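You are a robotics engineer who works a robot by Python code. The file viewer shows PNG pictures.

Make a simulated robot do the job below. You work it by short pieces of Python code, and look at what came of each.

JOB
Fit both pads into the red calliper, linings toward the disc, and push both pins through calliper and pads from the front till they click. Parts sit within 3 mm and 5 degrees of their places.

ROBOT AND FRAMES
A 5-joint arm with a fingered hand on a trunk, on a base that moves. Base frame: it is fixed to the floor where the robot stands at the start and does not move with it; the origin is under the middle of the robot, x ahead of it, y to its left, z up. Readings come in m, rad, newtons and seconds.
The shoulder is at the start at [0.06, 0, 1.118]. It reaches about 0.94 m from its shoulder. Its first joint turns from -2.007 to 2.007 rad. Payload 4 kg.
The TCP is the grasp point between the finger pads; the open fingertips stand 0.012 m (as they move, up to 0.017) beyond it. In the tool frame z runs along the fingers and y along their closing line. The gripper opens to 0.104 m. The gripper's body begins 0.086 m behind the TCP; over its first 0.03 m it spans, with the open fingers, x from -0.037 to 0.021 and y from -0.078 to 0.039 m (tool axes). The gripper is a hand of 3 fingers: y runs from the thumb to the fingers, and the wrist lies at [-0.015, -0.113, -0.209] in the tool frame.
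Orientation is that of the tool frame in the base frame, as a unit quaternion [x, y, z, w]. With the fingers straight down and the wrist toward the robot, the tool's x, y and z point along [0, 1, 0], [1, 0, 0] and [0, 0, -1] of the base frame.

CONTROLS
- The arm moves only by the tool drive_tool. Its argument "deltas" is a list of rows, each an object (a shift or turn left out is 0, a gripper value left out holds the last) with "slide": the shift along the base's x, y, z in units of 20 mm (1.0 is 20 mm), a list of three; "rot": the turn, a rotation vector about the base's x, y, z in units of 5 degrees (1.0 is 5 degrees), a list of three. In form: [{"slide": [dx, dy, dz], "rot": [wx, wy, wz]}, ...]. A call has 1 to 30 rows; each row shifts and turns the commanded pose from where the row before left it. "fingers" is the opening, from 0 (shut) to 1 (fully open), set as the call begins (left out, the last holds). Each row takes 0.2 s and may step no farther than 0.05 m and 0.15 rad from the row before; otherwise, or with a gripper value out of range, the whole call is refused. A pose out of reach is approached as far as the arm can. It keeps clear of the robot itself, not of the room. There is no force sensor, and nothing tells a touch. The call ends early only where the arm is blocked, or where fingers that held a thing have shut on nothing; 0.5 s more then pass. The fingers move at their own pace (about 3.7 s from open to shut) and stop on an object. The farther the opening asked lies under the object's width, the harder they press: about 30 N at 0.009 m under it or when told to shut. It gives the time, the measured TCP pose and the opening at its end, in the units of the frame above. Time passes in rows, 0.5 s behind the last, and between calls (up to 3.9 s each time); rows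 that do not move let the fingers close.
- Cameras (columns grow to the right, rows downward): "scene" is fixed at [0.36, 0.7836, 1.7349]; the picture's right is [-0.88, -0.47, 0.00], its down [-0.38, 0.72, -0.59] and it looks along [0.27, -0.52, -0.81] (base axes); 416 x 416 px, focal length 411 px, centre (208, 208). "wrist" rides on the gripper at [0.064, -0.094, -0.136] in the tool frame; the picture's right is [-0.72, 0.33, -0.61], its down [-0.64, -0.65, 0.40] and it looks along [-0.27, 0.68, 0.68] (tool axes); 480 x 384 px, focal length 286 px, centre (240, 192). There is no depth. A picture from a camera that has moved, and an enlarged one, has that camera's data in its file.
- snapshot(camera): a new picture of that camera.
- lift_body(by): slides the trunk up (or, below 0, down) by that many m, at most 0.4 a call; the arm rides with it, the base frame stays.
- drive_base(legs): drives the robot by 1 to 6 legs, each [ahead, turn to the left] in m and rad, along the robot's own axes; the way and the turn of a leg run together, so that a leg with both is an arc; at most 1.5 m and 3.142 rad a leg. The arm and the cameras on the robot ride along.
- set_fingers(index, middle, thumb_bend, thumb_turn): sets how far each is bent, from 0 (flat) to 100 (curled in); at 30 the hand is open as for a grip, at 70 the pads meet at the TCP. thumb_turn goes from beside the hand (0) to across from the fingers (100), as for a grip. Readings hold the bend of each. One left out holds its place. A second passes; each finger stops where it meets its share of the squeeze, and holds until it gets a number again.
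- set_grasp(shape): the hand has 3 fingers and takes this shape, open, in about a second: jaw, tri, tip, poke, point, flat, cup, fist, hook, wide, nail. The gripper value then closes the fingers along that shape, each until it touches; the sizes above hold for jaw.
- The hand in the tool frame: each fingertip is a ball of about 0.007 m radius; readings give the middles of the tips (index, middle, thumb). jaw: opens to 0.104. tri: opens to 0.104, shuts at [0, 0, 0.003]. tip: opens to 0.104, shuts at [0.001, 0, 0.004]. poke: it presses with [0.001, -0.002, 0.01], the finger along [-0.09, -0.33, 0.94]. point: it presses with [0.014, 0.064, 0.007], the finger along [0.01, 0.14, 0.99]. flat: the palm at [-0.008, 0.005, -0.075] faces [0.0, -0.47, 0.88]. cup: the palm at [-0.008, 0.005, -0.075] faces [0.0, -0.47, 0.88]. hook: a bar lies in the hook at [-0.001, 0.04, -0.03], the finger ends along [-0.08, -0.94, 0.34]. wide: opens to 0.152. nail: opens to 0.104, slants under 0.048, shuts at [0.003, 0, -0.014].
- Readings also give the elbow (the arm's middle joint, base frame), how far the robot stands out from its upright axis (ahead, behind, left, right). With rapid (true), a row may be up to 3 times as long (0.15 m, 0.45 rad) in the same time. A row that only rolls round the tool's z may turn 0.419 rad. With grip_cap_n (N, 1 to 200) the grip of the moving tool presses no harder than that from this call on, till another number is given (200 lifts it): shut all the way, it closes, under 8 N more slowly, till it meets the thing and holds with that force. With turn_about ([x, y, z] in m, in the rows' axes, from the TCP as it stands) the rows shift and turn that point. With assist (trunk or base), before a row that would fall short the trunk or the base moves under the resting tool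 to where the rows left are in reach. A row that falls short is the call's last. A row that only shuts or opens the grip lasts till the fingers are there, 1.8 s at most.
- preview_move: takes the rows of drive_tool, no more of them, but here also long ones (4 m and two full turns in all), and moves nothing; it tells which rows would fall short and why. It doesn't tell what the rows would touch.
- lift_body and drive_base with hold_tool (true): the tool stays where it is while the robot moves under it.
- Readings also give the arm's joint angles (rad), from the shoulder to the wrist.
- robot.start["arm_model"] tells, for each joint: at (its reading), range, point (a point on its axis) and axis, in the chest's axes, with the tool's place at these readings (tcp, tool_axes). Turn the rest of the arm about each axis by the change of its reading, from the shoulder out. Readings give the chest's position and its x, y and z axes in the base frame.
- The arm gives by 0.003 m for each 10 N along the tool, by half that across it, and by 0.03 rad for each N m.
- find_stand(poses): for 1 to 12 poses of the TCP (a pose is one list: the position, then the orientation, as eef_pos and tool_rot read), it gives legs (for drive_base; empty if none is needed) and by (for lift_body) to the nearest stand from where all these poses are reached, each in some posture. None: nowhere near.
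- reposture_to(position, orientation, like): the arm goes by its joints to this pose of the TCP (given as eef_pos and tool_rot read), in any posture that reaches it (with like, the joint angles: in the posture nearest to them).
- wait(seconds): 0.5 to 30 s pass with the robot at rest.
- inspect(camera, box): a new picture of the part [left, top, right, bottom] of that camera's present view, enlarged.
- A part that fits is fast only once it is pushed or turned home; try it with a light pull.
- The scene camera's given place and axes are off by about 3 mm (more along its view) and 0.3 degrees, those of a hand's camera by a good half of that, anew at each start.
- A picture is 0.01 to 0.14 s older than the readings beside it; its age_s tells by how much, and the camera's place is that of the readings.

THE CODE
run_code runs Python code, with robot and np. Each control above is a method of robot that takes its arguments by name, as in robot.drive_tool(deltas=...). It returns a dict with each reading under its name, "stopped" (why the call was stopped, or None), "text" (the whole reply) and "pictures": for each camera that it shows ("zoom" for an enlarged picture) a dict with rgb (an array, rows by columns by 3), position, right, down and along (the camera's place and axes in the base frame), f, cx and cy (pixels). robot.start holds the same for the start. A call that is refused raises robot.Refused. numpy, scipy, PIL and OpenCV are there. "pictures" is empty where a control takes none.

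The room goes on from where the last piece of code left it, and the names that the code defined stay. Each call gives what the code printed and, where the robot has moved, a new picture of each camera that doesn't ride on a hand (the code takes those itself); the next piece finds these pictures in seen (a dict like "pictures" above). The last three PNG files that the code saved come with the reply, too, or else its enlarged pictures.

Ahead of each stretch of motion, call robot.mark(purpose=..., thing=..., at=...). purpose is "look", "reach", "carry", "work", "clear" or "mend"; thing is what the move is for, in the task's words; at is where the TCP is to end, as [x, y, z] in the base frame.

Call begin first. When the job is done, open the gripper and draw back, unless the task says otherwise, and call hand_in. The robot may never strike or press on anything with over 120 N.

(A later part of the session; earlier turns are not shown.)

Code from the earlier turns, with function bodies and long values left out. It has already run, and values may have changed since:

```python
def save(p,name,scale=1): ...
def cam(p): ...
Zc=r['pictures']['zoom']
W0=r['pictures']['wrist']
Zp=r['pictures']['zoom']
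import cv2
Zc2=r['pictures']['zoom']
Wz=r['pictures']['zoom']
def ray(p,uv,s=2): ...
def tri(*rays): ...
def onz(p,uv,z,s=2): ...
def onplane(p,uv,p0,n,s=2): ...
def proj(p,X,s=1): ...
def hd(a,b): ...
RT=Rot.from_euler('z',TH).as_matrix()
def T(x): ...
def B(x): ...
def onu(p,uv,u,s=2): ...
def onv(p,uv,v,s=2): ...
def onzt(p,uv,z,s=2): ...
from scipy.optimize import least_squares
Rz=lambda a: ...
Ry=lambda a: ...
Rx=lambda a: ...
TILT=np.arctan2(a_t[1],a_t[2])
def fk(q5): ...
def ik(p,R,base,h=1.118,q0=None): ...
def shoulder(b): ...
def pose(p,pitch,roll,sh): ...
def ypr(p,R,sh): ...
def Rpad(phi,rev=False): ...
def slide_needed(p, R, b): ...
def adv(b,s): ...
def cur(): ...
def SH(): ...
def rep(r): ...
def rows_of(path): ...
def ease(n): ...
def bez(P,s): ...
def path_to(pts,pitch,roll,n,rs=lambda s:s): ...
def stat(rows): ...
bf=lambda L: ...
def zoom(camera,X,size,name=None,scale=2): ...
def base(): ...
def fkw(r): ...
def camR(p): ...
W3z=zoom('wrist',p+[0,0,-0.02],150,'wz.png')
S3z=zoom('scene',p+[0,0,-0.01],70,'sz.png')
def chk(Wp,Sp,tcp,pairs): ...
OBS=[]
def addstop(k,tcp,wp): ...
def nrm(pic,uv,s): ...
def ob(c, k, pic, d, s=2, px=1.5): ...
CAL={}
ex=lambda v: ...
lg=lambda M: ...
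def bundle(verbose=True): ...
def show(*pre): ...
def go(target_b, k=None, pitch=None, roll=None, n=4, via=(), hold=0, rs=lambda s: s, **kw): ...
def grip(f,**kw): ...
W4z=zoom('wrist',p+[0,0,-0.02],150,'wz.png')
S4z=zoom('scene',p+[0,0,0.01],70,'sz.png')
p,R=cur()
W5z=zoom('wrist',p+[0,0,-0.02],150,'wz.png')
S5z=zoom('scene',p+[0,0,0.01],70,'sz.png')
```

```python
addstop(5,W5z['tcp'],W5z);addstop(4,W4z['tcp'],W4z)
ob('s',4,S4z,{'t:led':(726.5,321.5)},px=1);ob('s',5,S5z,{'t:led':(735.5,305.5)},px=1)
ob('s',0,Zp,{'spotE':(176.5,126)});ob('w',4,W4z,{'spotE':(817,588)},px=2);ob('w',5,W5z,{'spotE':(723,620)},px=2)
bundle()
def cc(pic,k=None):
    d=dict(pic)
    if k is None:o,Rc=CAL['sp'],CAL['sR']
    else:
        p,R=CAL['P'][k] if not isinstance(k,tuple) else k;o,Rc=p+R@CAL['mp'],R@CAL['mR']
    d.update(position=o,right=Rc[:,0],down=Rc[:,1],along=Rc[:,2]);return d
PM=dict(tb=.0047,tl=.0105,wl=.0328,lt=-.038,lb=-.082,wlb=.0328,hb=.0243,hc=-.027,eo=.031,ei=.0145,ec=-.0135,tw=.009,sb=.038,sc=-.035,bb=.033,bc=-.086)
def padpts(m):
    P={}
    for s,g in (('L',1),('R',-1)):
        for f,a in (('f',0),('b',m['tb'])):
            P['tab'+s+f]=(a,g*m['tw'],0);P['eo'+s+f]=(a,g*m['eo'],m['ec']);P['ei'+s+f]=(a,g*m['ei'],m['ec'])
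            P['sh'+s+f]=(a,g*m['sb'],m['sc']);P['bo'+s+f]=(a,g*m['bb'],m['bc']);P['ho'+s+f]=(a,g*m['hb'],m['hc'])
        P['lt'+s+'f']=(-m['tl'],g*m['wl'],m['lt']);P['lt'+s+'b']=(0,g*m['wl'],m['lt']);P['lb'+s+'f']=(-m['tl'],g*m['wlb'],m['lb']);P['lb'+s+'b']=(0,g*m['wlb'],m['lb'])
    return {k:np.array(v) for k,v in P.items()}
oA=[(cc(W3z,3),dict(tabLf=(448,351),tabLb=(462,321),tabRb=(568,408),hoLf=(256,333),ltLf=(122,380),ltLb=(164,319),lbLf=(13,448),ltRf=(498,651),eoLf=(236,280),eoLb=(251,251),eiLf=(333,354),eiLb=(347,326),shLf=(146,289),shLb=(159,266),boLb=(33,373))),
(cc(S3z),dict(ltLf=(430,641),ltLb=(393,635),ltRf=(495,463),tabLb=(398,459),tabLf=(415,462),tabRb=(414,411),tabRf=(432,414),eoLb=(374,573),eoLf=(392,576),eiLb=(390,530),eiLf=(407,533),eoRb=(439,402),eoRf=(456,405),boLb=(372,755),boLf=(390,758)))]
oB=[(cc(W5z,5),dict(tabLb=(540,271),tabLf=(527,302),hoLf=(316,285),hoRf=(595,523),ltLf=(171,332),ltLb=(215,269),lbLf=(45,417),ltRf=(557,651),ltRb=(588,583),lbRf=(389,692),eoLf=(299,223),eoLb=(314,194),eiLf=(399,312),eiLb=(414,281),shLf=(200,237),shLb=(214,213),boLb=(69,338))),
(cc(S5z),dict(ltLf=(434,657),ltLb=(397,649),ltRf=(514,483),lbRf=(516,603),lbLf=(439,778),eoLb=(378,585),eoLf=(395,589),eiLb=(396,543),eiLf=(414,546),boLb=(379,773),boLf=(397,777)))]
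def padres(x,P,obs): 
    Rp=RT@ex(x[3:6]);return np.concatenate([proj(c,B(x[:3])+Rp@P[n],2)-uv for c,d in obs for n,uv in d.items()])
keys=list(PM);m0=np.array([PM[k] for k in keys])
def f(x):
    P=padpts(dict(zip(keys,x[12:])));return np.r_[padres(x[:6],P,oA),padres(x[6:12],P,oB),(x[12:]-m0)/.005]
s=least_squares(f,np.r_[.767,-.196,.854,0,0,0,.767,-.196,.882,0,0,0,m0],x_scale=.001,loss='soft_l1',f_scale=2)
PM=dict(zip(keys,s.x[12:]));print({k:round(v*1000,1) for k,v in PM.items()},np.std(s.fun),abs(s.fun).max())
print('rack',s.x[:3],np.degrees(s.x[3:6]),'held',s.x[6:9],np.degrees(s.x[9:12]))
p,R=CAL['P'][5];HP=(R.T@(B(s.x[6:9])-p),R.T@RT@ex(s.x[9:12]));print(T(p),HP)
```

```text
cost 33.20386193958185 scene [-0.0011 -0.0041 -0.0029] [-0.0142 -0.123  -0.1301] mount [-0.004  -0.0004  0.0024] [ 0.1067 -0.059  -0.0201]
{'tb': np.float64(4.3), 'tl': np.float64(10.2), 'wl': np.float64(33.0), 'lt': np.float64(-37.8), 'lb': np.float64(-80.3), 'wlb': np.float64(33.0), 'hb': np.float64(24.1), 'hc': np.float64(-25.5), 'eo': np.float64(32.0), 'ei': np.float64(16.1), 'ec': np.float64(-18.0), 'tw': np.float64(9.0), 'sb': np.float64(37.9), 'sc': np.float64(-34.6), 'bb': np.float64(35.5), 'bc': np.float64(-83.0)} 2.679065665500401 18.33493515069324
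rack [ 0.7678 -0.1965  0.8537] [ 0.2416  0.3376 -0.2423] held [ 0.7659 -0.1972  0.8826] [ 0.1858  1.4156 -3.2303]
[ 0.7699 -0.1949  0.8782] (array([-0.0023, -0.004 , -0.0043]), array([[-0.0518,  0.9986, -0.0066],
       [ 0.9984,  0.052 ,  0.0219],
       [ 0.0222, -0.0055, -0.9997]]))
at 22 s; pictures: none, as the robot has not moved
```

```python
def listres(x,P,obs):
    r=padres(x,P,obs).reshape(-1,2);i=0
    for j,(c,d) in enumerate(obs):
        for n in d:
            if abs(r[i]).max()>3:print('  cam',j,n,r[i])
            i+=1
P=padpts(PM);listres(s.x[:6],P,oA);listres(s.x[6:12],P,oB)
Zc_,Zc2_=cc(Zc),cc(Zc2);zt=CAL['L']['spot1'][2]
pl=[onzt(Zc_,uv,zt+.008) for uv in [(546,398),(419,790),(43,703)]];print(zt,pl,(pl[0]+pl[2])/2)
pr=[onzt(cc(Zp),uv,zt+.008) for uv in [(740,322),(625,730),(180,218)]];print((pr[1]+pr[2])/2)
for z in (1.028,):
    print(np.array([onzt(Zc2_,uv,z,2.5) for uv in [(302,71),(491,106),(812,167),(1001,202),(37,632),(235,672),(577,743),(780,785)]]))
```

```text
cam 0 shLb [ 3.4327 -0.9361]
  cam 0 boLb [18.3349 -6.6891]
  cam 1 boLb [4.5761 1.8741]
  cam 0 lbLf [-4.2809  2.5092]
  cam 0 shLf [-3.6533  0.0695]
  cam 0 boLb [14.833  -1.3673]
  cam 1 ltLb [-3.191  -1.9199]
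  cam 1 ltRf [-3.1112 -3.116 ]
  cam 1 lbRf [-2.0928 -4.3055]
  cam 1 lbLf [-1.265  -5.1921]
0.7598643617381861 [array([ 0.7089, -0.025 ,  0.7679]), array([0.7098, 0.2123, 0.7679]), array([0.8981, 0.2124, 0.7679])] [0.8035 0.0937 0.7679]
[ 0.7273 -0.1954  0.7679]
[[0.8365 0.0337 1.028 ]
 [0.8047 0.0337 1.028 ]
 [0.7513 0.0339 1.028 ]
 [0.7203 0.0338 1.028 ]
 [0.8367 0.1539 1.028 ]
 [0.8055 0.1539 1.028 ]
 [0.7522 0.1542 1.028 ]
 [0.721  0.1544 1.028 ]]
at 22 s; pictures: none, as the robot has not moved
```

```python
for o in oA+oB:
    for n in ('boLb','boLf'):o[1].pop(n,None)
s=least_squares(f,s.x,x_scale=.001,loss='soft_l1',f_scale=2)
PM=dict(zip(keys,s.x[12:]));print({k:round(float(v)*1000,1) for k,v in PM.items()},np.std(s.fun),abs(s.fun).max())
print('rack',s.x[:3],np.degrees(s.x[3:6]),'held',s.x[6:9],np.degrees(s.x[9:12]))
p,R=CAL['P'][5];HP=(R.T@(B(s.x[6:9])-p),R.T@RT@ex(s.x[9:12]))
CY=np.radians(-0.25)
def tool_for(padpos_b,Rp,H):
    R=Rp@H[1].T;return B(padpos_b)-R@H[0],R
ph,Rh=tool_for([0.800,0.094,1.140],RT@Rz(CY),HP)
b=base();sl=slide_needed(ph,Rh,b);bb=adv(b,sl);y,pi,ro=ypr(ph,Rh,shoulder(bb));print(sl,np.degrees([y,pi,ro]),ik(ph,Rh,bb))
pl=ph-np.r_[(bb-b)[:2],0];print(T(pl))
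go(T(pl),5,pitch=pi,roll=ro,n=12)
rep(robot.drive_base(legs=[[float(sl),0]]))
print('needed',slide_needed(ph,Rh,base()))
p,R=cur()
W6z=zoom('wrist',p+[0,0,-0.06],190,'wz.png')
S6z=zoom('scene',p+[0,0,-0.06],70,'sz.png')
W6=robot.snapshot(camera='wrist')['pictures']['wrist'];save(W6,'w.png',2)
```

```text
{'tb': 4.4, 'tl': 10.3, 'wl': 33.0, 'lt': -38.1, 'lb': -81.3, 'wlb': 33.1, 'hb': 24.0, 'hc': -25.7, 'eo': 32.0, 'ei': 16.0, 'ec': -18.1, 'tw': 9.0, 'sb': 37.8, 'sc': -35.0, 'bb': 33.0, 'bc': -86.0} 1.4464351259656703 3.914293126847724
rack [ 0.7676 -0.1963  0.8539] [ 0.0397 -0.0819 -0.302 ] held [ 0.7657 -0.197   0.8829] [-0.13    0.9361 -3.3901]
-0.2564218348899741 [16.1657 37.7888 -0.088 ] (array([-1.5008,  0.5494,  1.2527,  0.6802, -0.0015]), np.float64(1.742502076500603e-05))
[ 0.8346 -0.1582  1.1355]
rows 12 max step 0.029751859332921016 max rot 0.006766441403319376
t 24.6 stopped None | tcp(bench) [ 0.8363 -0.1581  1.1365] ypr [ 2.8079 37.8991 -0.1086] | open 0.0004 [70.0, 71.0, 67.0, 100.0] 
  q [-1.499, 0.552, 0.0, 1.248, 0.0, 0.682, 0.002] base [0.182, -0.1135, -1.218] chest [0.1796, -0.1084, 1.1169] 
  tips [[0.007, 0.0039, 0.0051], [-0.0119, 0.0035, 0.0041], [-0.0011, -0.0081, 0.0007]]
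t 27.0 stopped None | tcp(bench) [0.8058 0.0909 1.1366] ypr [ 2.7235 37.9909 -0.0059] | open 0.0 [71.0, 72.0, 73.0, 100.0] 
  q [-1.501, 0.55, 0.0, 1.25, 0.0, 0.681, 0.002] base [0.0947, 0.1267, -1.218] chest [0.0926, 0.1278, 1.1184] 
  tips [[0.0062, 0.0021, 0.0042], [-0.0116, 0.0008, 0.0025], [-0.0009, -0.003, 0.0008]]
needed -0.004640769055561346
at 27 s; pictures: scene, wz.png, sz.png, w.png
```

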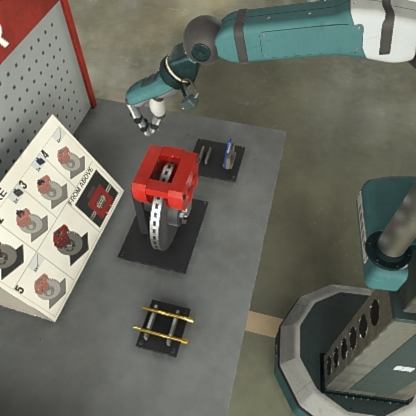

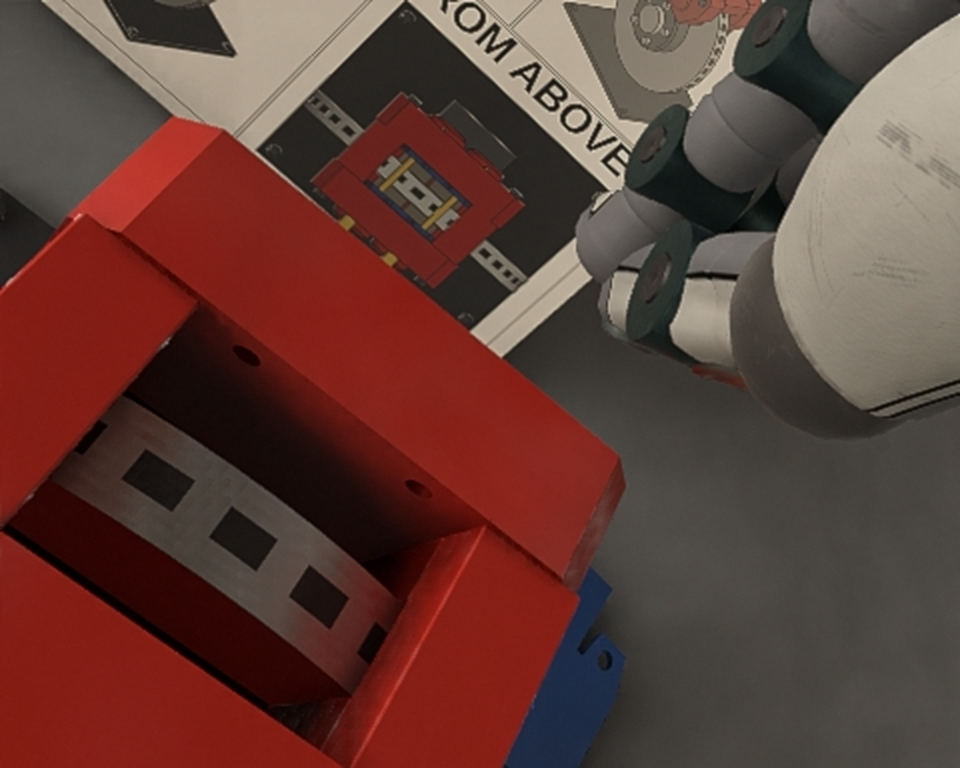

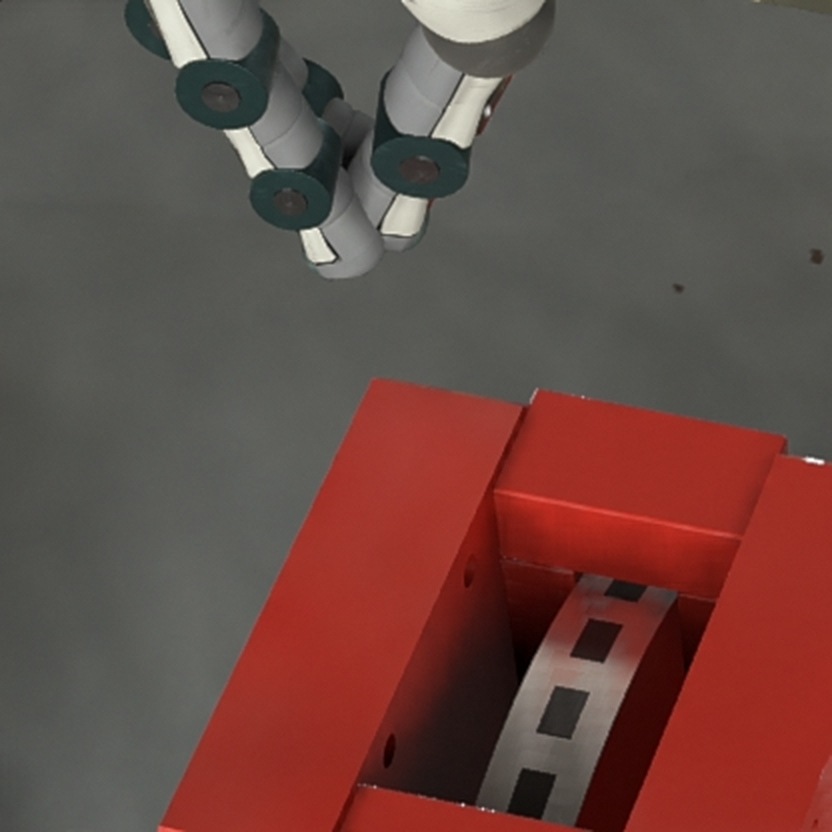

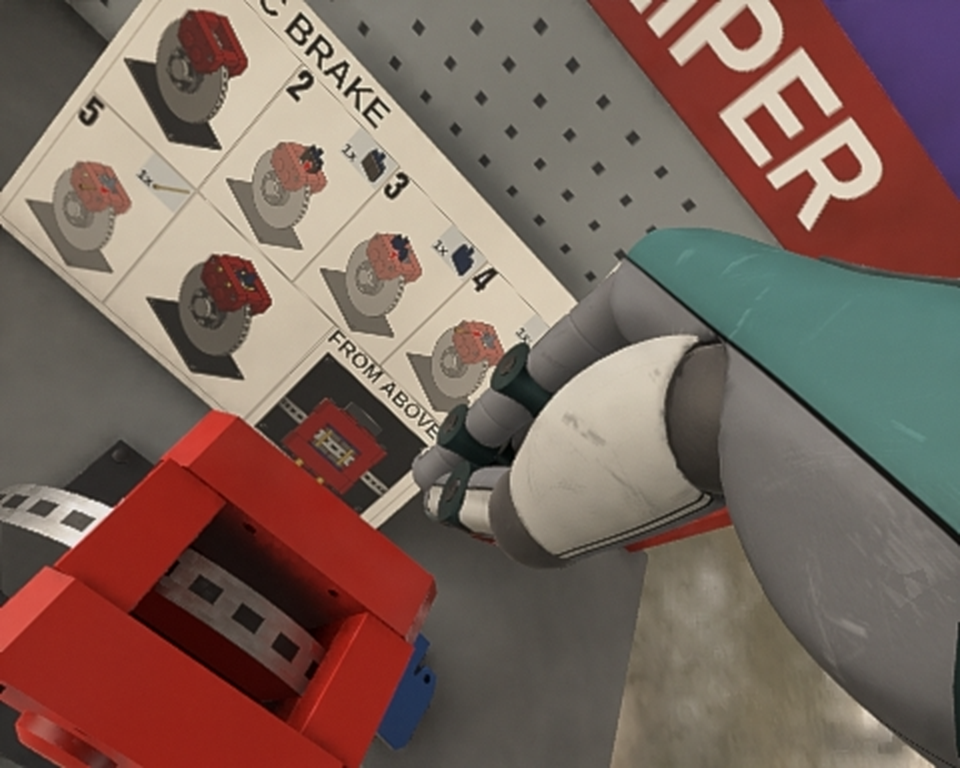

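```python
r=robot.inspect(camera='wrist',box=[160,310,240,374]);W6p=r['pictures']['zoom'];save(W6p,'wz.png',2)
r=robot.inspect(camera='scene',box=[115,120,255,260]);save(r['pictures']['zoom'],'sz.png',2)
addstop(6,W6z['tcp'],W6z)
S6h=zoom('scene',cur()[0]+cur()[1]@CAL['L']['t:led']*0.7,100,'sh.png')
print([onzt(cc(W6z,cur()),uv,zt+.0147) for uv in [(604,660),(611,590),(626,657),(602,632)]])
```

```text
[array([ 0.8942, -0.1246,  0.7746]), array([ 0.9215, -0.1134,  0.7746]), array([ 0.9012, -0.1346,  0.7746]), array([ 0.9036, -0.1179,  0.7746])]
at 27 s; pictures: wz.png, sz.png, sh.png
```

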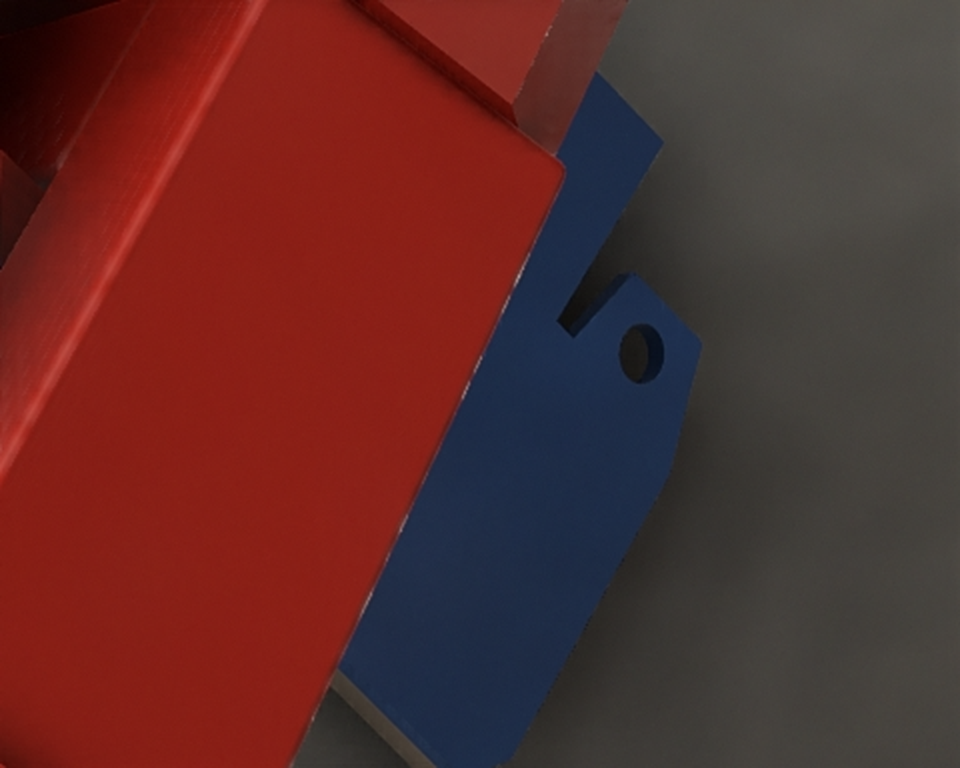

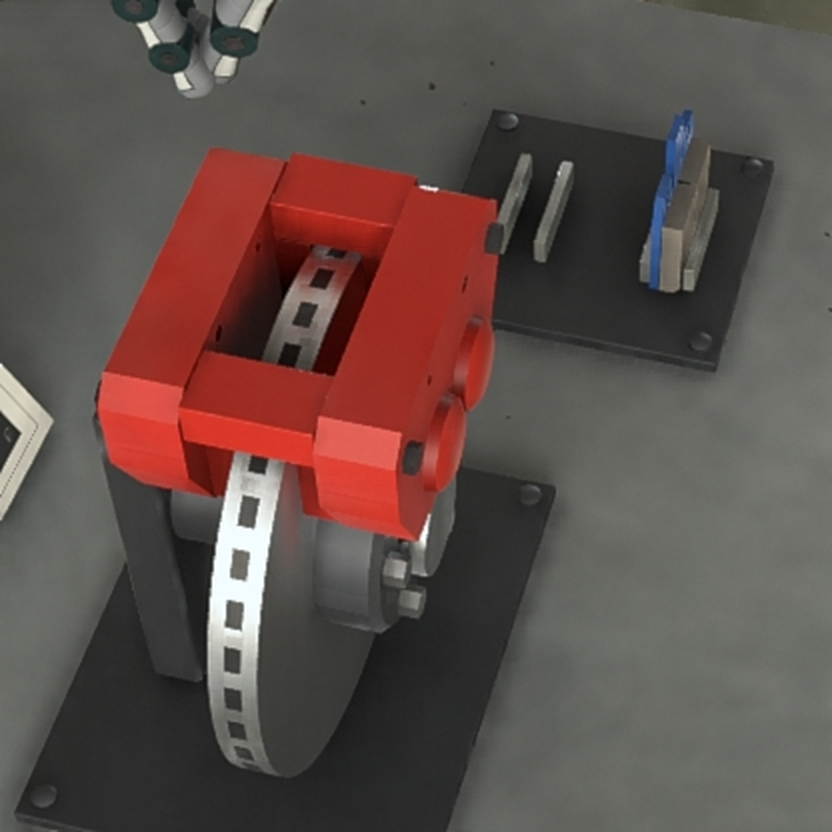

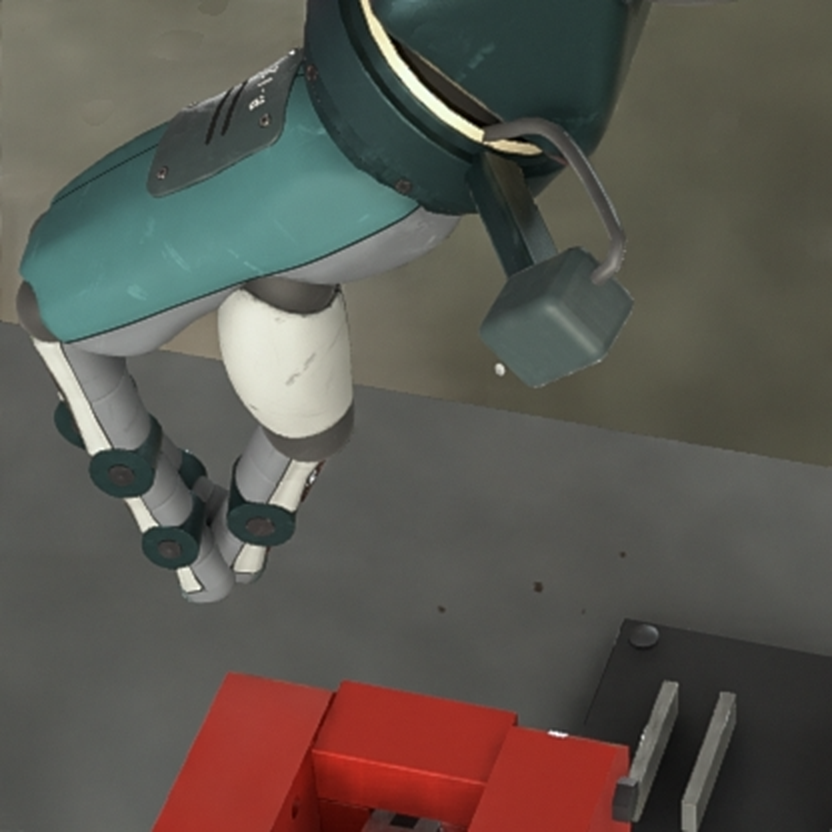

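```python
ob('s',6,S6h,{'t:led':(499.5,369)},px=1)
ob('w',6,W6z,{'c_hbL':(247,355),'c_hbR':(418,488),'c_bbL':(222,127),'c_bfL':(121,232),'c_bbR':(619,456),'c_bfR':(563,577),'c_brL':(198,301),'c_brR':(485,526)},px=1.5)
ob('s',0,Zc2,{'c_hbL':(323,536),'c_hbR':(424,312),'c_bbL':(37,632),'c_bfL':(235,672),'c_bbR':(302,71),'c_bfR':(491,106),'c_brL':(287,579),'c_brR':(455,210)},s=2.5,px=2)
bundle();show('c_')
def fitpad(obs,x0,fix=None):
    P=padpts(PM)
    s=least_squares(lambda x:np.r_[padres(x,P,obs),fix(x) if fix else []],x0,x_scale=.001,loss='soft_l1',f_scale=2)
    print('pad',s.x[:3],np.degrees(s.x[3:]),'rms',np.std(s.fun).round(2));listres(s.x,P,obs);return s.x
oN=[(cc(Zp),dict(tabRb=(541,229),tabRf=(558,232),tabLb=(528,277),tabLf=(545,280),eiLb=(518,349),eiLf=(535,352),eoLb=(503,393),eoLf=(520,396),eoRb=(560,219),eoRf=(577,222),ltLf=(556,461),ltLb=(519,454),ltRf=(612,283))),(cc(Wz,0),dict(ltRf=(766,139),ltRb=(784,95),hoRf=(818,22),lbLf=(317,43)))]
xN=fitpad(oN,[.688,-.196,.854,0,0,0])
oF=[(cc(W6p,6),dict(tabLb=(663,142),hoLb=(641,353),eiLb=(636,274),eoLb=(701,345),shLb=(672,470)))]
RF=Rz(np.radians(172))@Ry(-np.pi/2)
xF=fitpad(oF,np.r_[.92,-.104,.77,lg(RF)],fix=lambda x:np.r_[ex(x[3:])[:2,0]*1000,(x[2]-zt-PM['tl'])*5000]);print(ex(xF[3:]))
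print('leg foot',onzt(cc(W0,0),(522,303),0.02))
```

```text
cost 36.48941184986269 scene [ 0.0002 -0.0037 -0.0019] [ 0.0136 -0.0938 -0.1933] mount [-0.0039 -0.0005  0.0019] [ 0.1665 -0.0529 -0.0097]
c_bbL [0.8375 0.1535 1.0279]
c_bbR [0.8372 0.0328 1.0272]
c_bfL [0.8064 0.153  1.0272]
c_bfR [0.8058 0.0322 1.0268]
c_brL [0.8056 0.1326 1.0254]
c_brR [0.8049 0.0539 1.0252]
c_hbL [0.8061 0.1171 1.0174]
c_hbR [0.8057 0.0692 1.0175]
pad [ 0.688  -0.196   0.8539] [ 0.4231  0.8766 -0.1678] rms 1.85
  cam 1 lbLf [ 9.1142 -0.3006]
pad [ 0.9208 -0.1042  0.7702] [123.1437  -8.5884 123.1404] rms 0.95
[[ 0.     -0.1388  0.9903]
 [-0.     -0.9903 -0.1388]
 [ 1.     -0.     -0.    ]]
leg foot [ 0.6147 -0.3488  0.02  ]
at 27 s; pictures: none, as the robot has not moved
```

```python
g2=B([0.690,-0.197,0.846])
robot.mark(purpose='reach',thing='rear pad',at=g2.tolist())
r=rep(robot.set_grasp(shape='tip'))
sl=slide_needed(g2,Rpad(0),base());print(sl)
rep(robot.drive_base(legs=[[float(sl),0]]));print('needed',slide_needed(g2,Rpad(0),base()))
W7z=zoom('wrist',B([0.875,-0.097,0.775]),110,'wz7.png');W7=robot.snapshot(camera='wrist')['pictures']['wrist'];save(W7,'w.png',2)
S7h=zoom('scene',cur()[0]+cur()[1]@CAL['L']['t:led']*0.6,80,'sh.png')
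```

```text
t 27.9 stopped None | tcp(bench) [0.8058 0.0907 1.1366] ypr [ 2.687 37.922  0.021] | open 0.1003 [33.0, 92.0, 30.0, 98.0] 
  q [-1.499, 0.55, 0.0, 1.25, 0.0, 0.681, 0.002] base [0.0948, 0.1267, -1.218] chest [0.0926, 0.1276, 1.1184] 
  tips [[0.002, 0.0544, 0.0043], [-0.0094, -0.004, -0.0464], [-0.0012, -0.0591, 0.002]]
0.25702929822338205
t 29.9 stopped None | tcp(bench) [ 0.8353 -0.168   1.1375] ypr [ 2.6347 37.9908 -0.0759] | open 0.0986 [30.0, 93.0, 34.0, 97.0] 
  q [-1.501, 0.55, 0.0, 1.25, 0.0, 0.681, 0.002] base [0.1842, -0.1188, -1.224] chest [0.1828, -0.1159, 1.1195] 
  tips [[-0.0006, 0.0592, 0.0015], [-0.0088, -0.0032, -0.047], [0.0007, -0.0584, 0.0029]]
needed -0.002543282215852235
at 30 s; pictures: scene, wz7.png, w.png, sh.png
```

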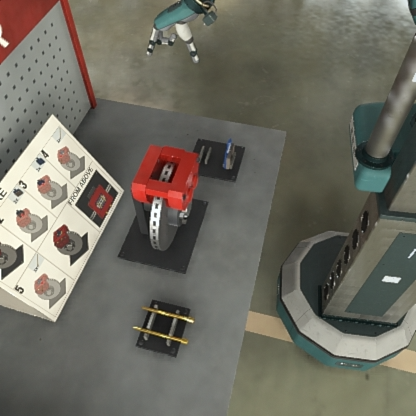

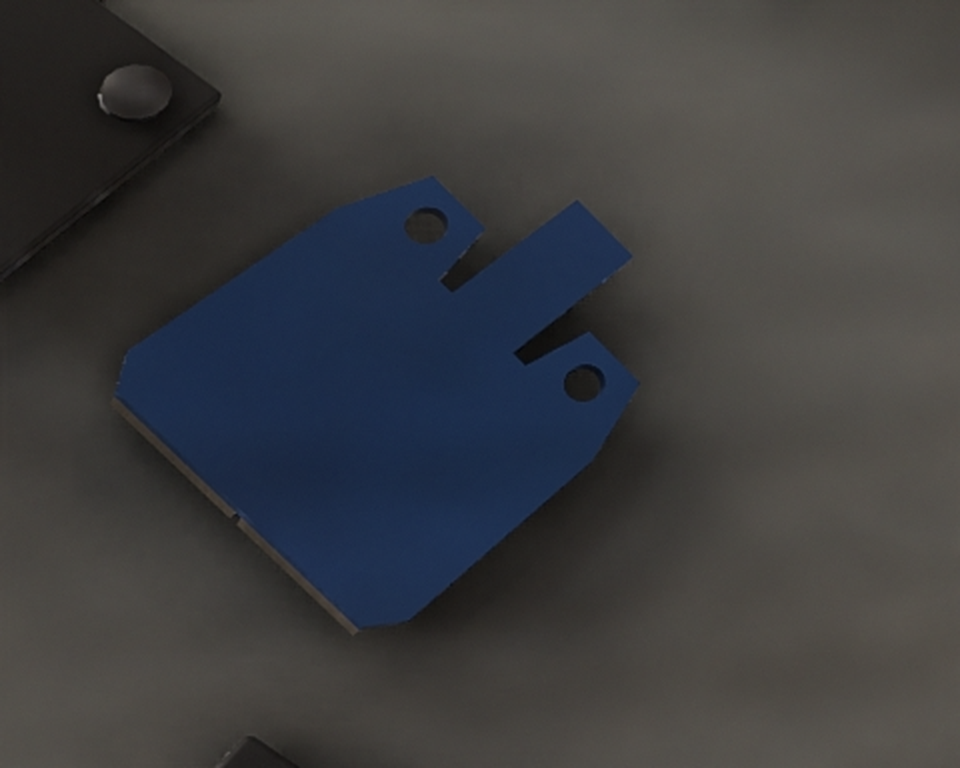

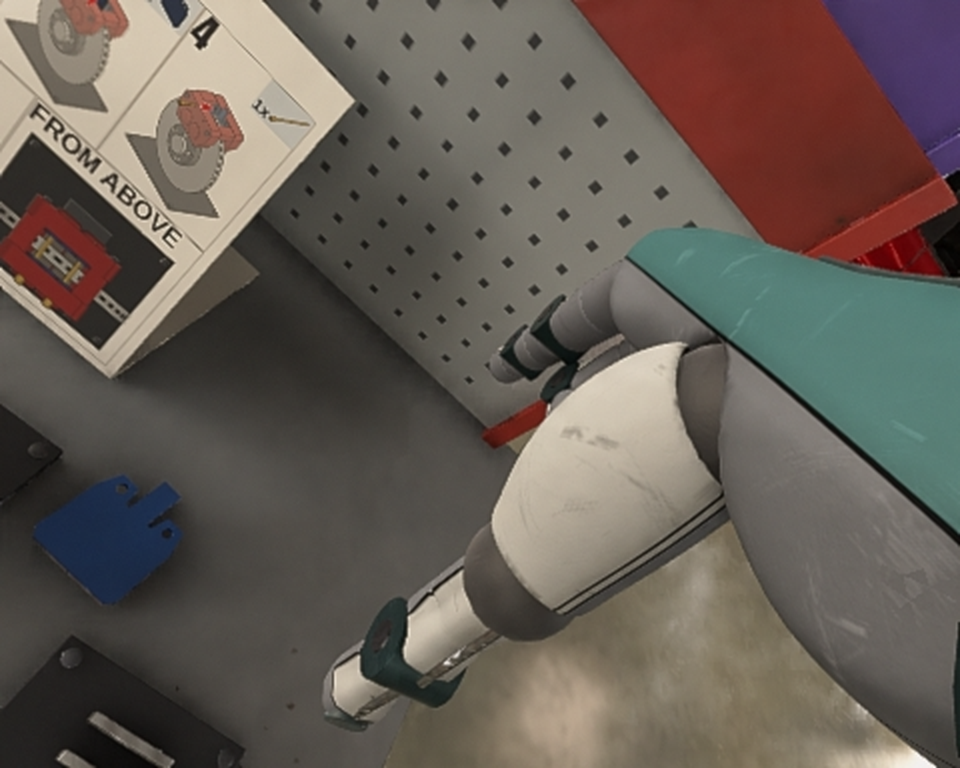

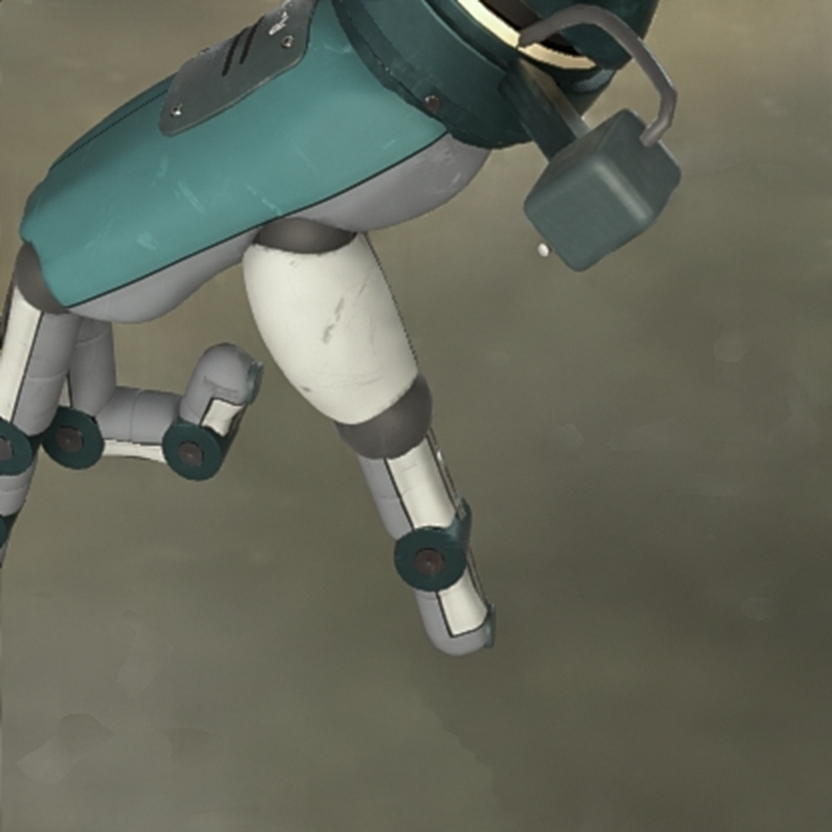

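```python
go([0.690,-0.196,0.868],pitch=TILT,roll=0,via=[[0.72,-0.19,1.05],[0.690,-0.196,0.96]],n=13,fingers=0.22)
p,R=cur()
W8z=zoom('wrist',p+[0,0,-0.02],150,'wz.png')
S8z=zoom('scene',p+B([-0.012,0,0.005]),70,'sz.png')
```

```text
rows 13 max step 0.037887982187528375 max rot 0.0069648431747517175
t 33.6 stopped None | tcp(bench) [ 0.6913 -0.1949  0.8679] ypr [ 0.495  36.9543  0.3093] | open 0.0211 [61.0, 93.0, 62.0, 100.0] 
  q [-1.464, 0.613, 0.0, 2.056, 0.0, -0.173, 0.005] base [0.1842, -0.1186, -1.224] chest [0.1829, -0.1164, 1.1195] 
  tips [[0.0005, 0.0178, 0.0037], [-0.0088, -0.0032, -0.047], [0.0005, -0.0189, 0.0027]]
at 34 s; pictures: scene, wz.png, sz.png
```

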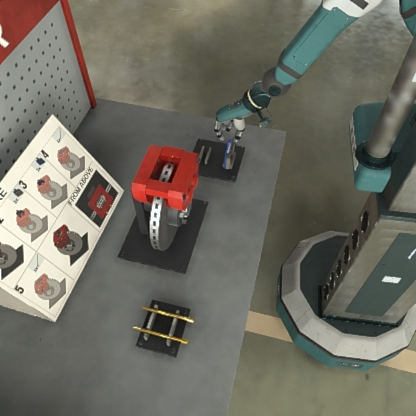

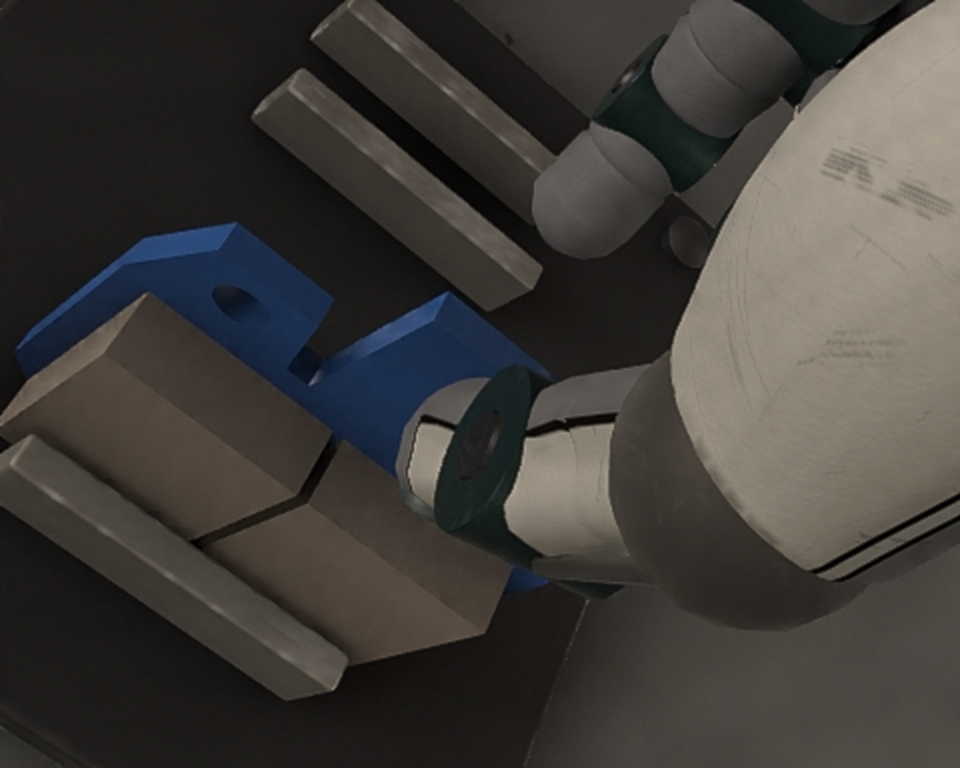

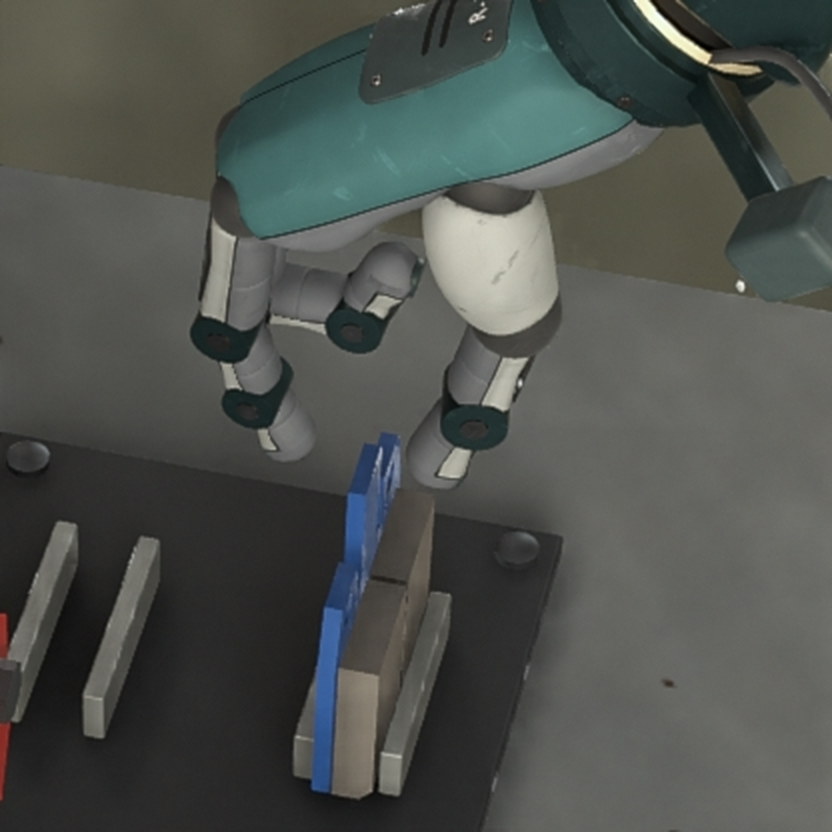

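```python
addstop(8,W8z['tcp'],W8z)
ob('s',8,S8z,{'t:led':(740.5,286)},px=1);ob('w',8,W8z,{'spotD':(509,38)},px=2)
wn=dict(tabLb=(447,292),tabLf=(433,321),hoLf=(238,305),ltLf=(105,352),ltLb=(147,292),ltRf=(484,633),eoLb=(235,221),eoLf=(220,250),eiLb=(334,299),eiLf=(320,328),shLb=(142,238))
sn=dict(tabRb=(541,229),tabRf=(558,232),tabLb=(528,277),tabLf=(545,280),eiLb=(518,349),eiLf=(535,352),eoLb=(503,393),eoLf=(520,396),eoRb=(560,219),eoRf=(577,222),ltLf=(556,461),ltLb=(519,454),ltRf=(612,283))
ob('w',8,W8z,{'n_'+k:v for k,v in wn.items() if k in sn},px=2);ob('s',0,Zp,{'n_'+k:v for k,v in sn.items() if k in wn},px=2)
bundle()
xN=fitpad([(cc(W8z,8),wn),(cc(Zp),sn)],xN)
p,R=CAL['P'][8];print(T(p))
chk(cc(W8z,8),cc(S8z),(p,R),[('index',(585,205),(290,436)),('thumb',(465,448),(436,462))])
```

```text
cost 40.45184913020894 scene [-0.     -0.0036 -0.0021] [ 0.     -0.0983 -0.1829] mount [-0.0039 -0.0006  0.0018] [ 0.1664 -0.0465 -0.0227]
pad [ 0.6877 -0.1955  0.8544] [ 0.3349  0.4063 -0.2343] rms 1.4
  cam 0 hoLf [3.3232 0.4111]
  cam 0 eoLb [1.4807 3.1631]
  cam 0 eiLf [-3.2756 -1.7017]
  cam 0 shLb [ 4.0887 -0.0531]
[ 0.6908 -0.194   0.8669]
index [ 0.7092 -0.1941  0.8628] [-0.0002  0.0184  0.004 ] [0.0003 0.0003]
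thumb [ 0.6717 -0.1936  0.8632] [ 0.0004 -0.0191  0.0037] [0.0002 0.0002]
at 34 s; pictures: none, as the robot has not moved
```

```python
go([0.690,-0.1958,0.8459],8,via=[[0.690,-0.1958,0.86]],n=4)
grip(0,grip_cap_n=15)
BOX=[110,190,290,334]
def wshot(name=None,box=None):
    z=robot.inspect(camera='wrist',box=box or BOX)['pictures']['zoom'];z['tcp']=cur()
    if name:save(z,name,2)
    return z
W9=wshot('wz9.png');S9=zoom('scene',cur()[0]+B([-0.012,0,0.005]),70,'sz.png')
```

```text
rows 4 max step 0.0078102358982108525 max rot 0.0016831749875307997
t 34.9 stopped None | tcp(bench) [ 0.6893 -0.1966  0.8451] ypr [ 0.3536 37.0246  0.2706] | open 0.0211 [61.0, 93.0, 62.0, 100.0] 
  q [-1.461, 0.667, 0.0, 2.051, 0.0, -0.222, 0.003] base [0.1842, -0.1186, -1.224] chest [0.1829, -0.1164, 1.1195] 
  tips [[0.0005, 0.0178, 0.0037], [-0.0088, -0.0032, -0.047], [0.0005, -0.0189, 0.0027]]
t 36.6 stopped None | tcp(bench) [ 0.6901 -0.1975  0.844 ] ypr [ 0.2345 37.0245  0.1756] | open 0.0 [68.0, 97.0, 70.0, 100.0] 
  q [-1.459, 0.667, 0.0, 2.053, 0.0, -0.223, 0.002] base [0.1842, -0.1186, -1.224] chest [0.183, -0.1164, 1.1195] 
  tips [[0.0011, 0.0058, 0.004], [-0.0096, -0.0027, -0.0536], [0.0001, -0.0073, 0.0032]]
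at 37 s; pictures: scene, wz9.png, sz.png
```

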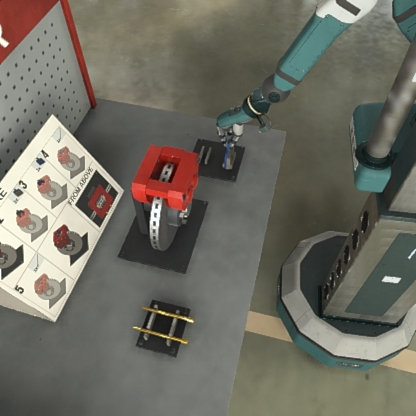

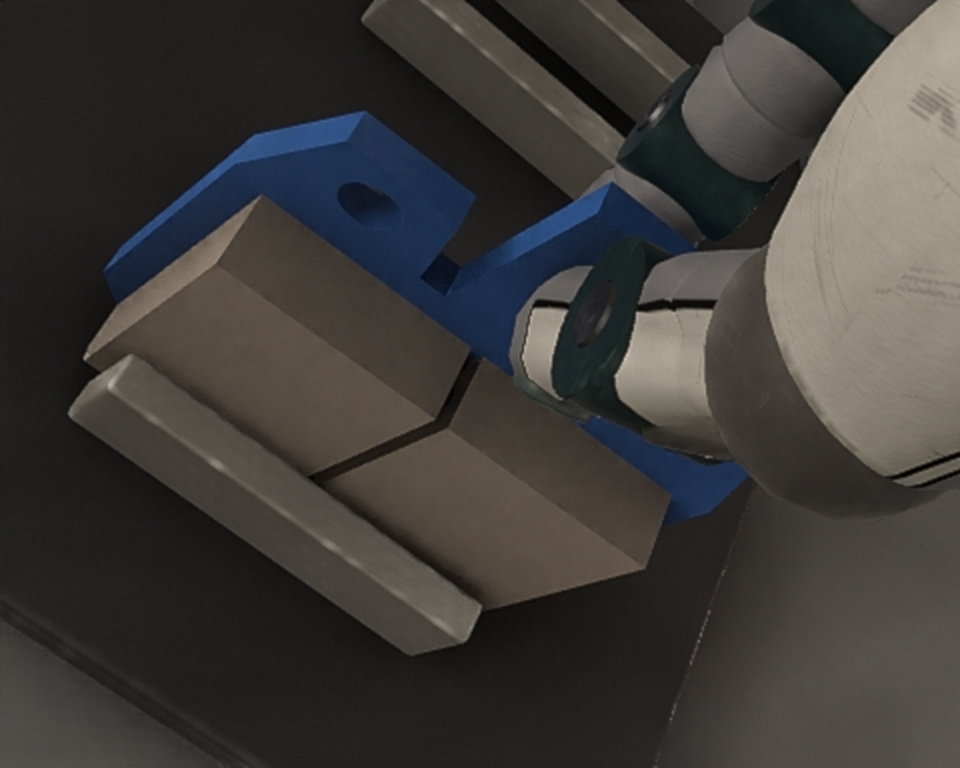

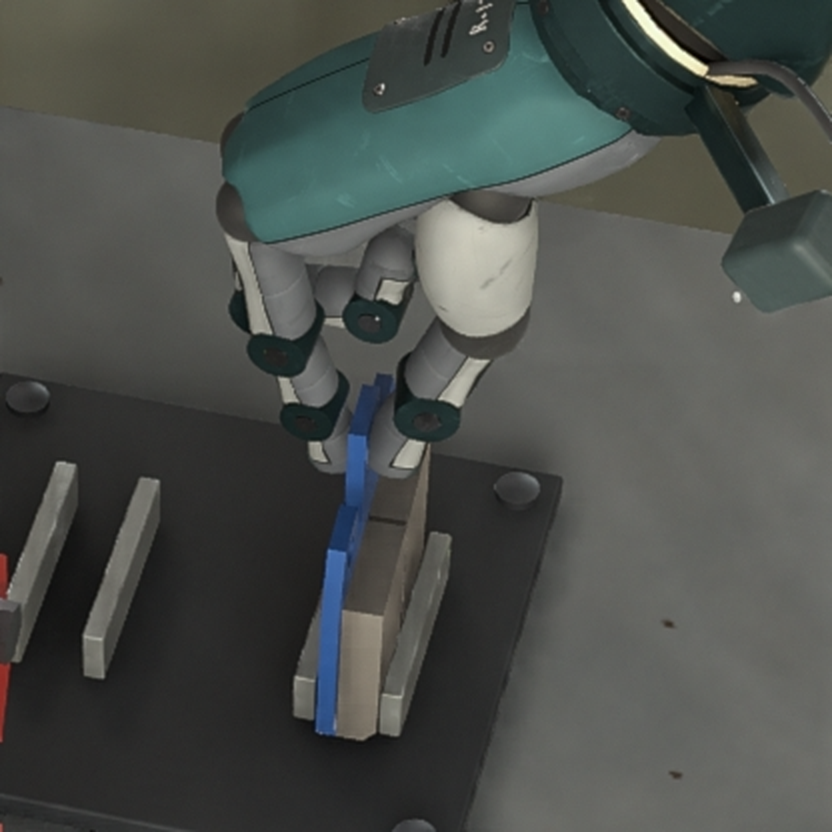

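```python
def shift(d,n,hold=0,**kw):
    # pure shift in bench axes, yaw following the arm's plane
    p,R=cur();sh=SH();_,pi,ro=ypr(p,R,sh);path=[(p+B(d)*s,pose(p+B(d)*s,pi,ro,sh)) for s in (ease(n) if n>3 else np.linspace(0,1,n+1))]
    return rep(robot.drive_tool(deltas=rows_of(path)+[{'slide':[0,0,0]}]*hold,**kw))
def track(a,b,pts,win=15):
    ga,gb=[cv2.cvtColor(np.asarray(x['rgb']).astype(np.uint8),cv2.COLOR_RGB2GRAY) for x in (a,b)]
    p0=(np.array(list(pts.values()),np.float32)/2-.5).reshape(-1,1,2)
    p1,st,er=cv2.calcOpticalFlowPyrLK(ga,gb,p0,None,winSize=(win,win),maxLevel=2)
    return {k:tuple(((v+.5)*2).round(1).tolist()) for k,v in zip(pts,p1.reshape(-1,2).astype(float))}
robot.mark(purpose='carry',thing='rear pad',at=B([0.803,0.093,1.04]).tolist())
w9=dict(tabLb=(611,182),tabLf=(598,215),hoLf=(370,206),ltLf=(216,263),ltLb=(261,194),ltRf=(645,568),ltRb=(671,495),lbLf=(83,356),eoLb=(364,110),eoLf=(349,143),eiLb=(476,196),eiLf=(461,228))
shift([0,0,0.008],2);Wa=wshot();wa=track(W9,Wa,w9);print(wa)
rep(robot.wait(seconds=4));Wb=wshot('wz.png');wb=track(Wa,Wb,wa);print({k:np.round(np.subtract(wb[k],wa[k]),1).tolist() for k in wa})
```

```text
t 37.5 stopped None | tcp(bench) [ 0.6902 -0.1976  0.8544] ypr [ 0.2179 37.0245  0.1624] | open 0.0 [68.0, 100.0, 70.0, 100.0] 
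  q [-1.459, 0.642, 0.0, 2.056, 0.0, -0.202, 0.002] base [0.1842, -0.1186, -1.224] chest [0.1831, -0.1164, 1.1195] 
  tips [[0.0011, 0.0058, 0.004], [-0.0092, -0.0024, -0.0586], [0.0, -0.0084, 0.0029]]
{'tabLb': (609.8, 186.4), 'tabLf': (597.0, 220.1), 'hoLf': (368.8, 209.9), 'ltLf': (217.5, 270.2), 'ltLb': (261.4, 201.7), 'ltRf': (648.5, 574.2), 'ltRb': (674.4, 501.0), 'lbLf': (84.6, 366.8), 'eoLb': (363.3, 116.3), 'eoLf': (348.1, 150.6), 'eiLb': (475.5, 202.1), 'eiLf': (464.6, 228.2)}
t 41.5 stopped None | tcp(bench) [ 0.6902 -0.1975  0.8542] ypr [ 0.2312 37.0245  0.173 ] | open 0.0 [68.0, 100.0, 70.0, 100.0] 
  q [-1.459, 0.644, 0.0, 2.054, 0.0, -0.202, 0.002] base [0.1842, -0.1186, -1.224] chest [0.1831, -0.1164, 1.1195] 
  tips [[0.0011, 0.0058, 0.004], [-0.0092, -0.0024, -0.0586], [0.0, -0.0084, 0.0029]]
{'tabLb': [0.1, -0.3], 'tabLf': [-0.4, -0.7], 'hoLf': [2.2, 0.8], 'ltLf': [-1.3, 0.4], 'ltLb': [-1.7, 1.8], 'ltRf': [-1.0, 0.0], 'ltRb': [-1.1, 0.8], 'lbLf': [0.4, -0.3], 'eoLb': [-0.9, 0.5], 'eoLf': [-0.4, -0.8], 'eiLb': [-1.4, 0.1], 'eiLf': [-10.2, 14.4]}
at 42 s; pictures: scene, wz.png
```

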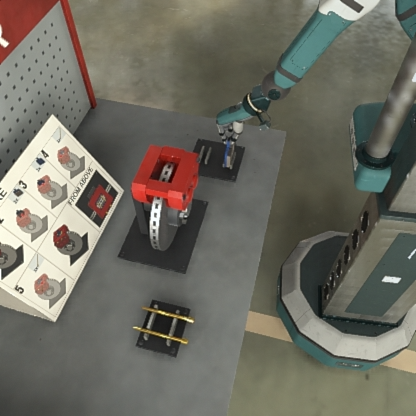

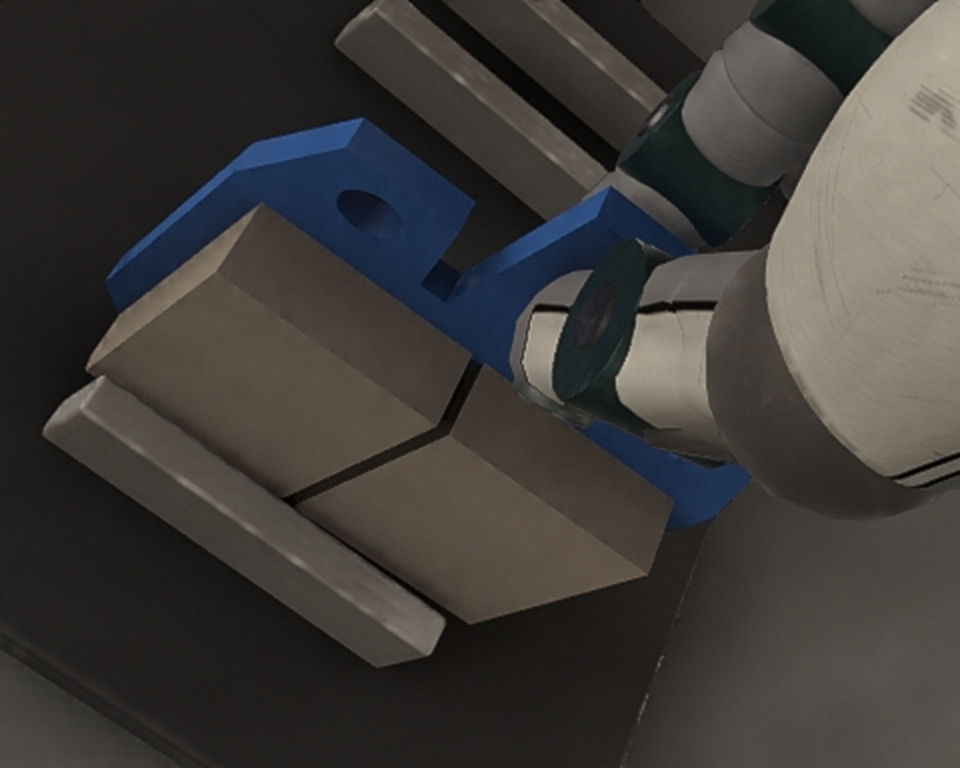

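```python
wb.pop('eiLf');wb['lbRf']=(471,623)
shift([0,0,0.014],3);Wc=wshot();wc=track(Wb,Wc,wb);print({k:np.round(np.subtract(wc[k],wb[k]),1).tolist() for k in wb})
rep(robot.wait(seconds=3));Wd=wshot('wz.png');wd=track(Wc,Wd,wc);print({k:np.round(np.subtract(wd[k],wc[k]),1).tolist() for k in wb});print(wd)
S10=zoom('scene',cur()[0]+B([-0.012,0,0.005]),70,'sz.png')
```

```text
t 42.5 stopped None | tcp(bench) [ 0.69   -0.1976  0.8681] ypr [ 0.4601 37.0245  0.3557] | open 0.0 [68.0, 100.0, 70.0, 100.0] 
  q [-1.459, 0.607, 0.0, 2.063, 0.0, -0.173, 0.002] base [0.1842, -0.1186, -1.224] chest [0.1838, -0.118, 1.1178] 
  tips [[0.0011, 0.0058, 0.004], [-0.0092, -0.0024, -0.0586], [0.0, -0.0084, 0.0029]]
{'tabLb': [-0.2, 0.9], 'tabLf': [1.2, 2.6], 'hoLf': [-4.6, 8.0], 'ltLf': [-4.2, 15.3], 'ltLb': [-5.3, 10.8], 'ltRf': [5.4, -4.1], 'ltRb': [-0.2, 35.6], 'lbLf': [-8.4, 18.3], 'eoLb': [41.4, -56.4], 'eoLf': [-4.5, 10.2], 'eiLb': [174.1, -15.1], 'lbRf': [1.4, 0.8]}
t 45.5 stopped None | tcp(bench) [ 0.6902 -0.1975  0.8678] ypr [ 0.4601 37.0245  0.3557] | open 0.0 [68.0, 100.0, 70.0, 100.0] 
  q [-1.459, 0.607, 0.0, 2.061, 0.0, -0.173, 0.002] base [0.1842, -0.1186, -1.224] chest [0.184, -0.1179, 1.1178] 
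  tips [[0.0011, 0.0058, 0.004], [-0.0092, -0.0024, -0.0586], [0.0, -0.0084, 0.0029]]
{'tabLb': [-0.7, -0.6], 'tabLf': [-2.0, -1.9], 'hoLf': [-4.3, -4.3], 'ltLf': [-0.9, -3.5], 'ltLb': [-1.8, -0.5], 'ltRf': [-1.5, 1.9], 'ltRb': [-2.3, 3.4], 'lbLf': [1.0, -1.5], 'eoLb': [-1.8, -1.7], 'eoLf': [-0.6, -3.2], 'eiLb': [-0.9, -0.3], 'lbRf': [-1.0, 2.2]}
{'tabLb': (609.0, 186.4), 'tabLf': (595.8, 220.1), 'hoLf': (362.1, 214.4), 'ltLf': (211.1, 282.4), 'ltLb': (252.6, 213.8), 'ltRf': (651.4, 572.0), 'ltRb': (670.8, 540.8), 'lbLf': (77.6, 383.3), 'eoLb': (402.0, 58.7), 'eoLf': (342.6, 156.8), 'eiLb': (647.3, 186.8), 'lbRf': (471.4, 626.0)}
at 45 s; pictures: scene, wz.png, sz.png
```

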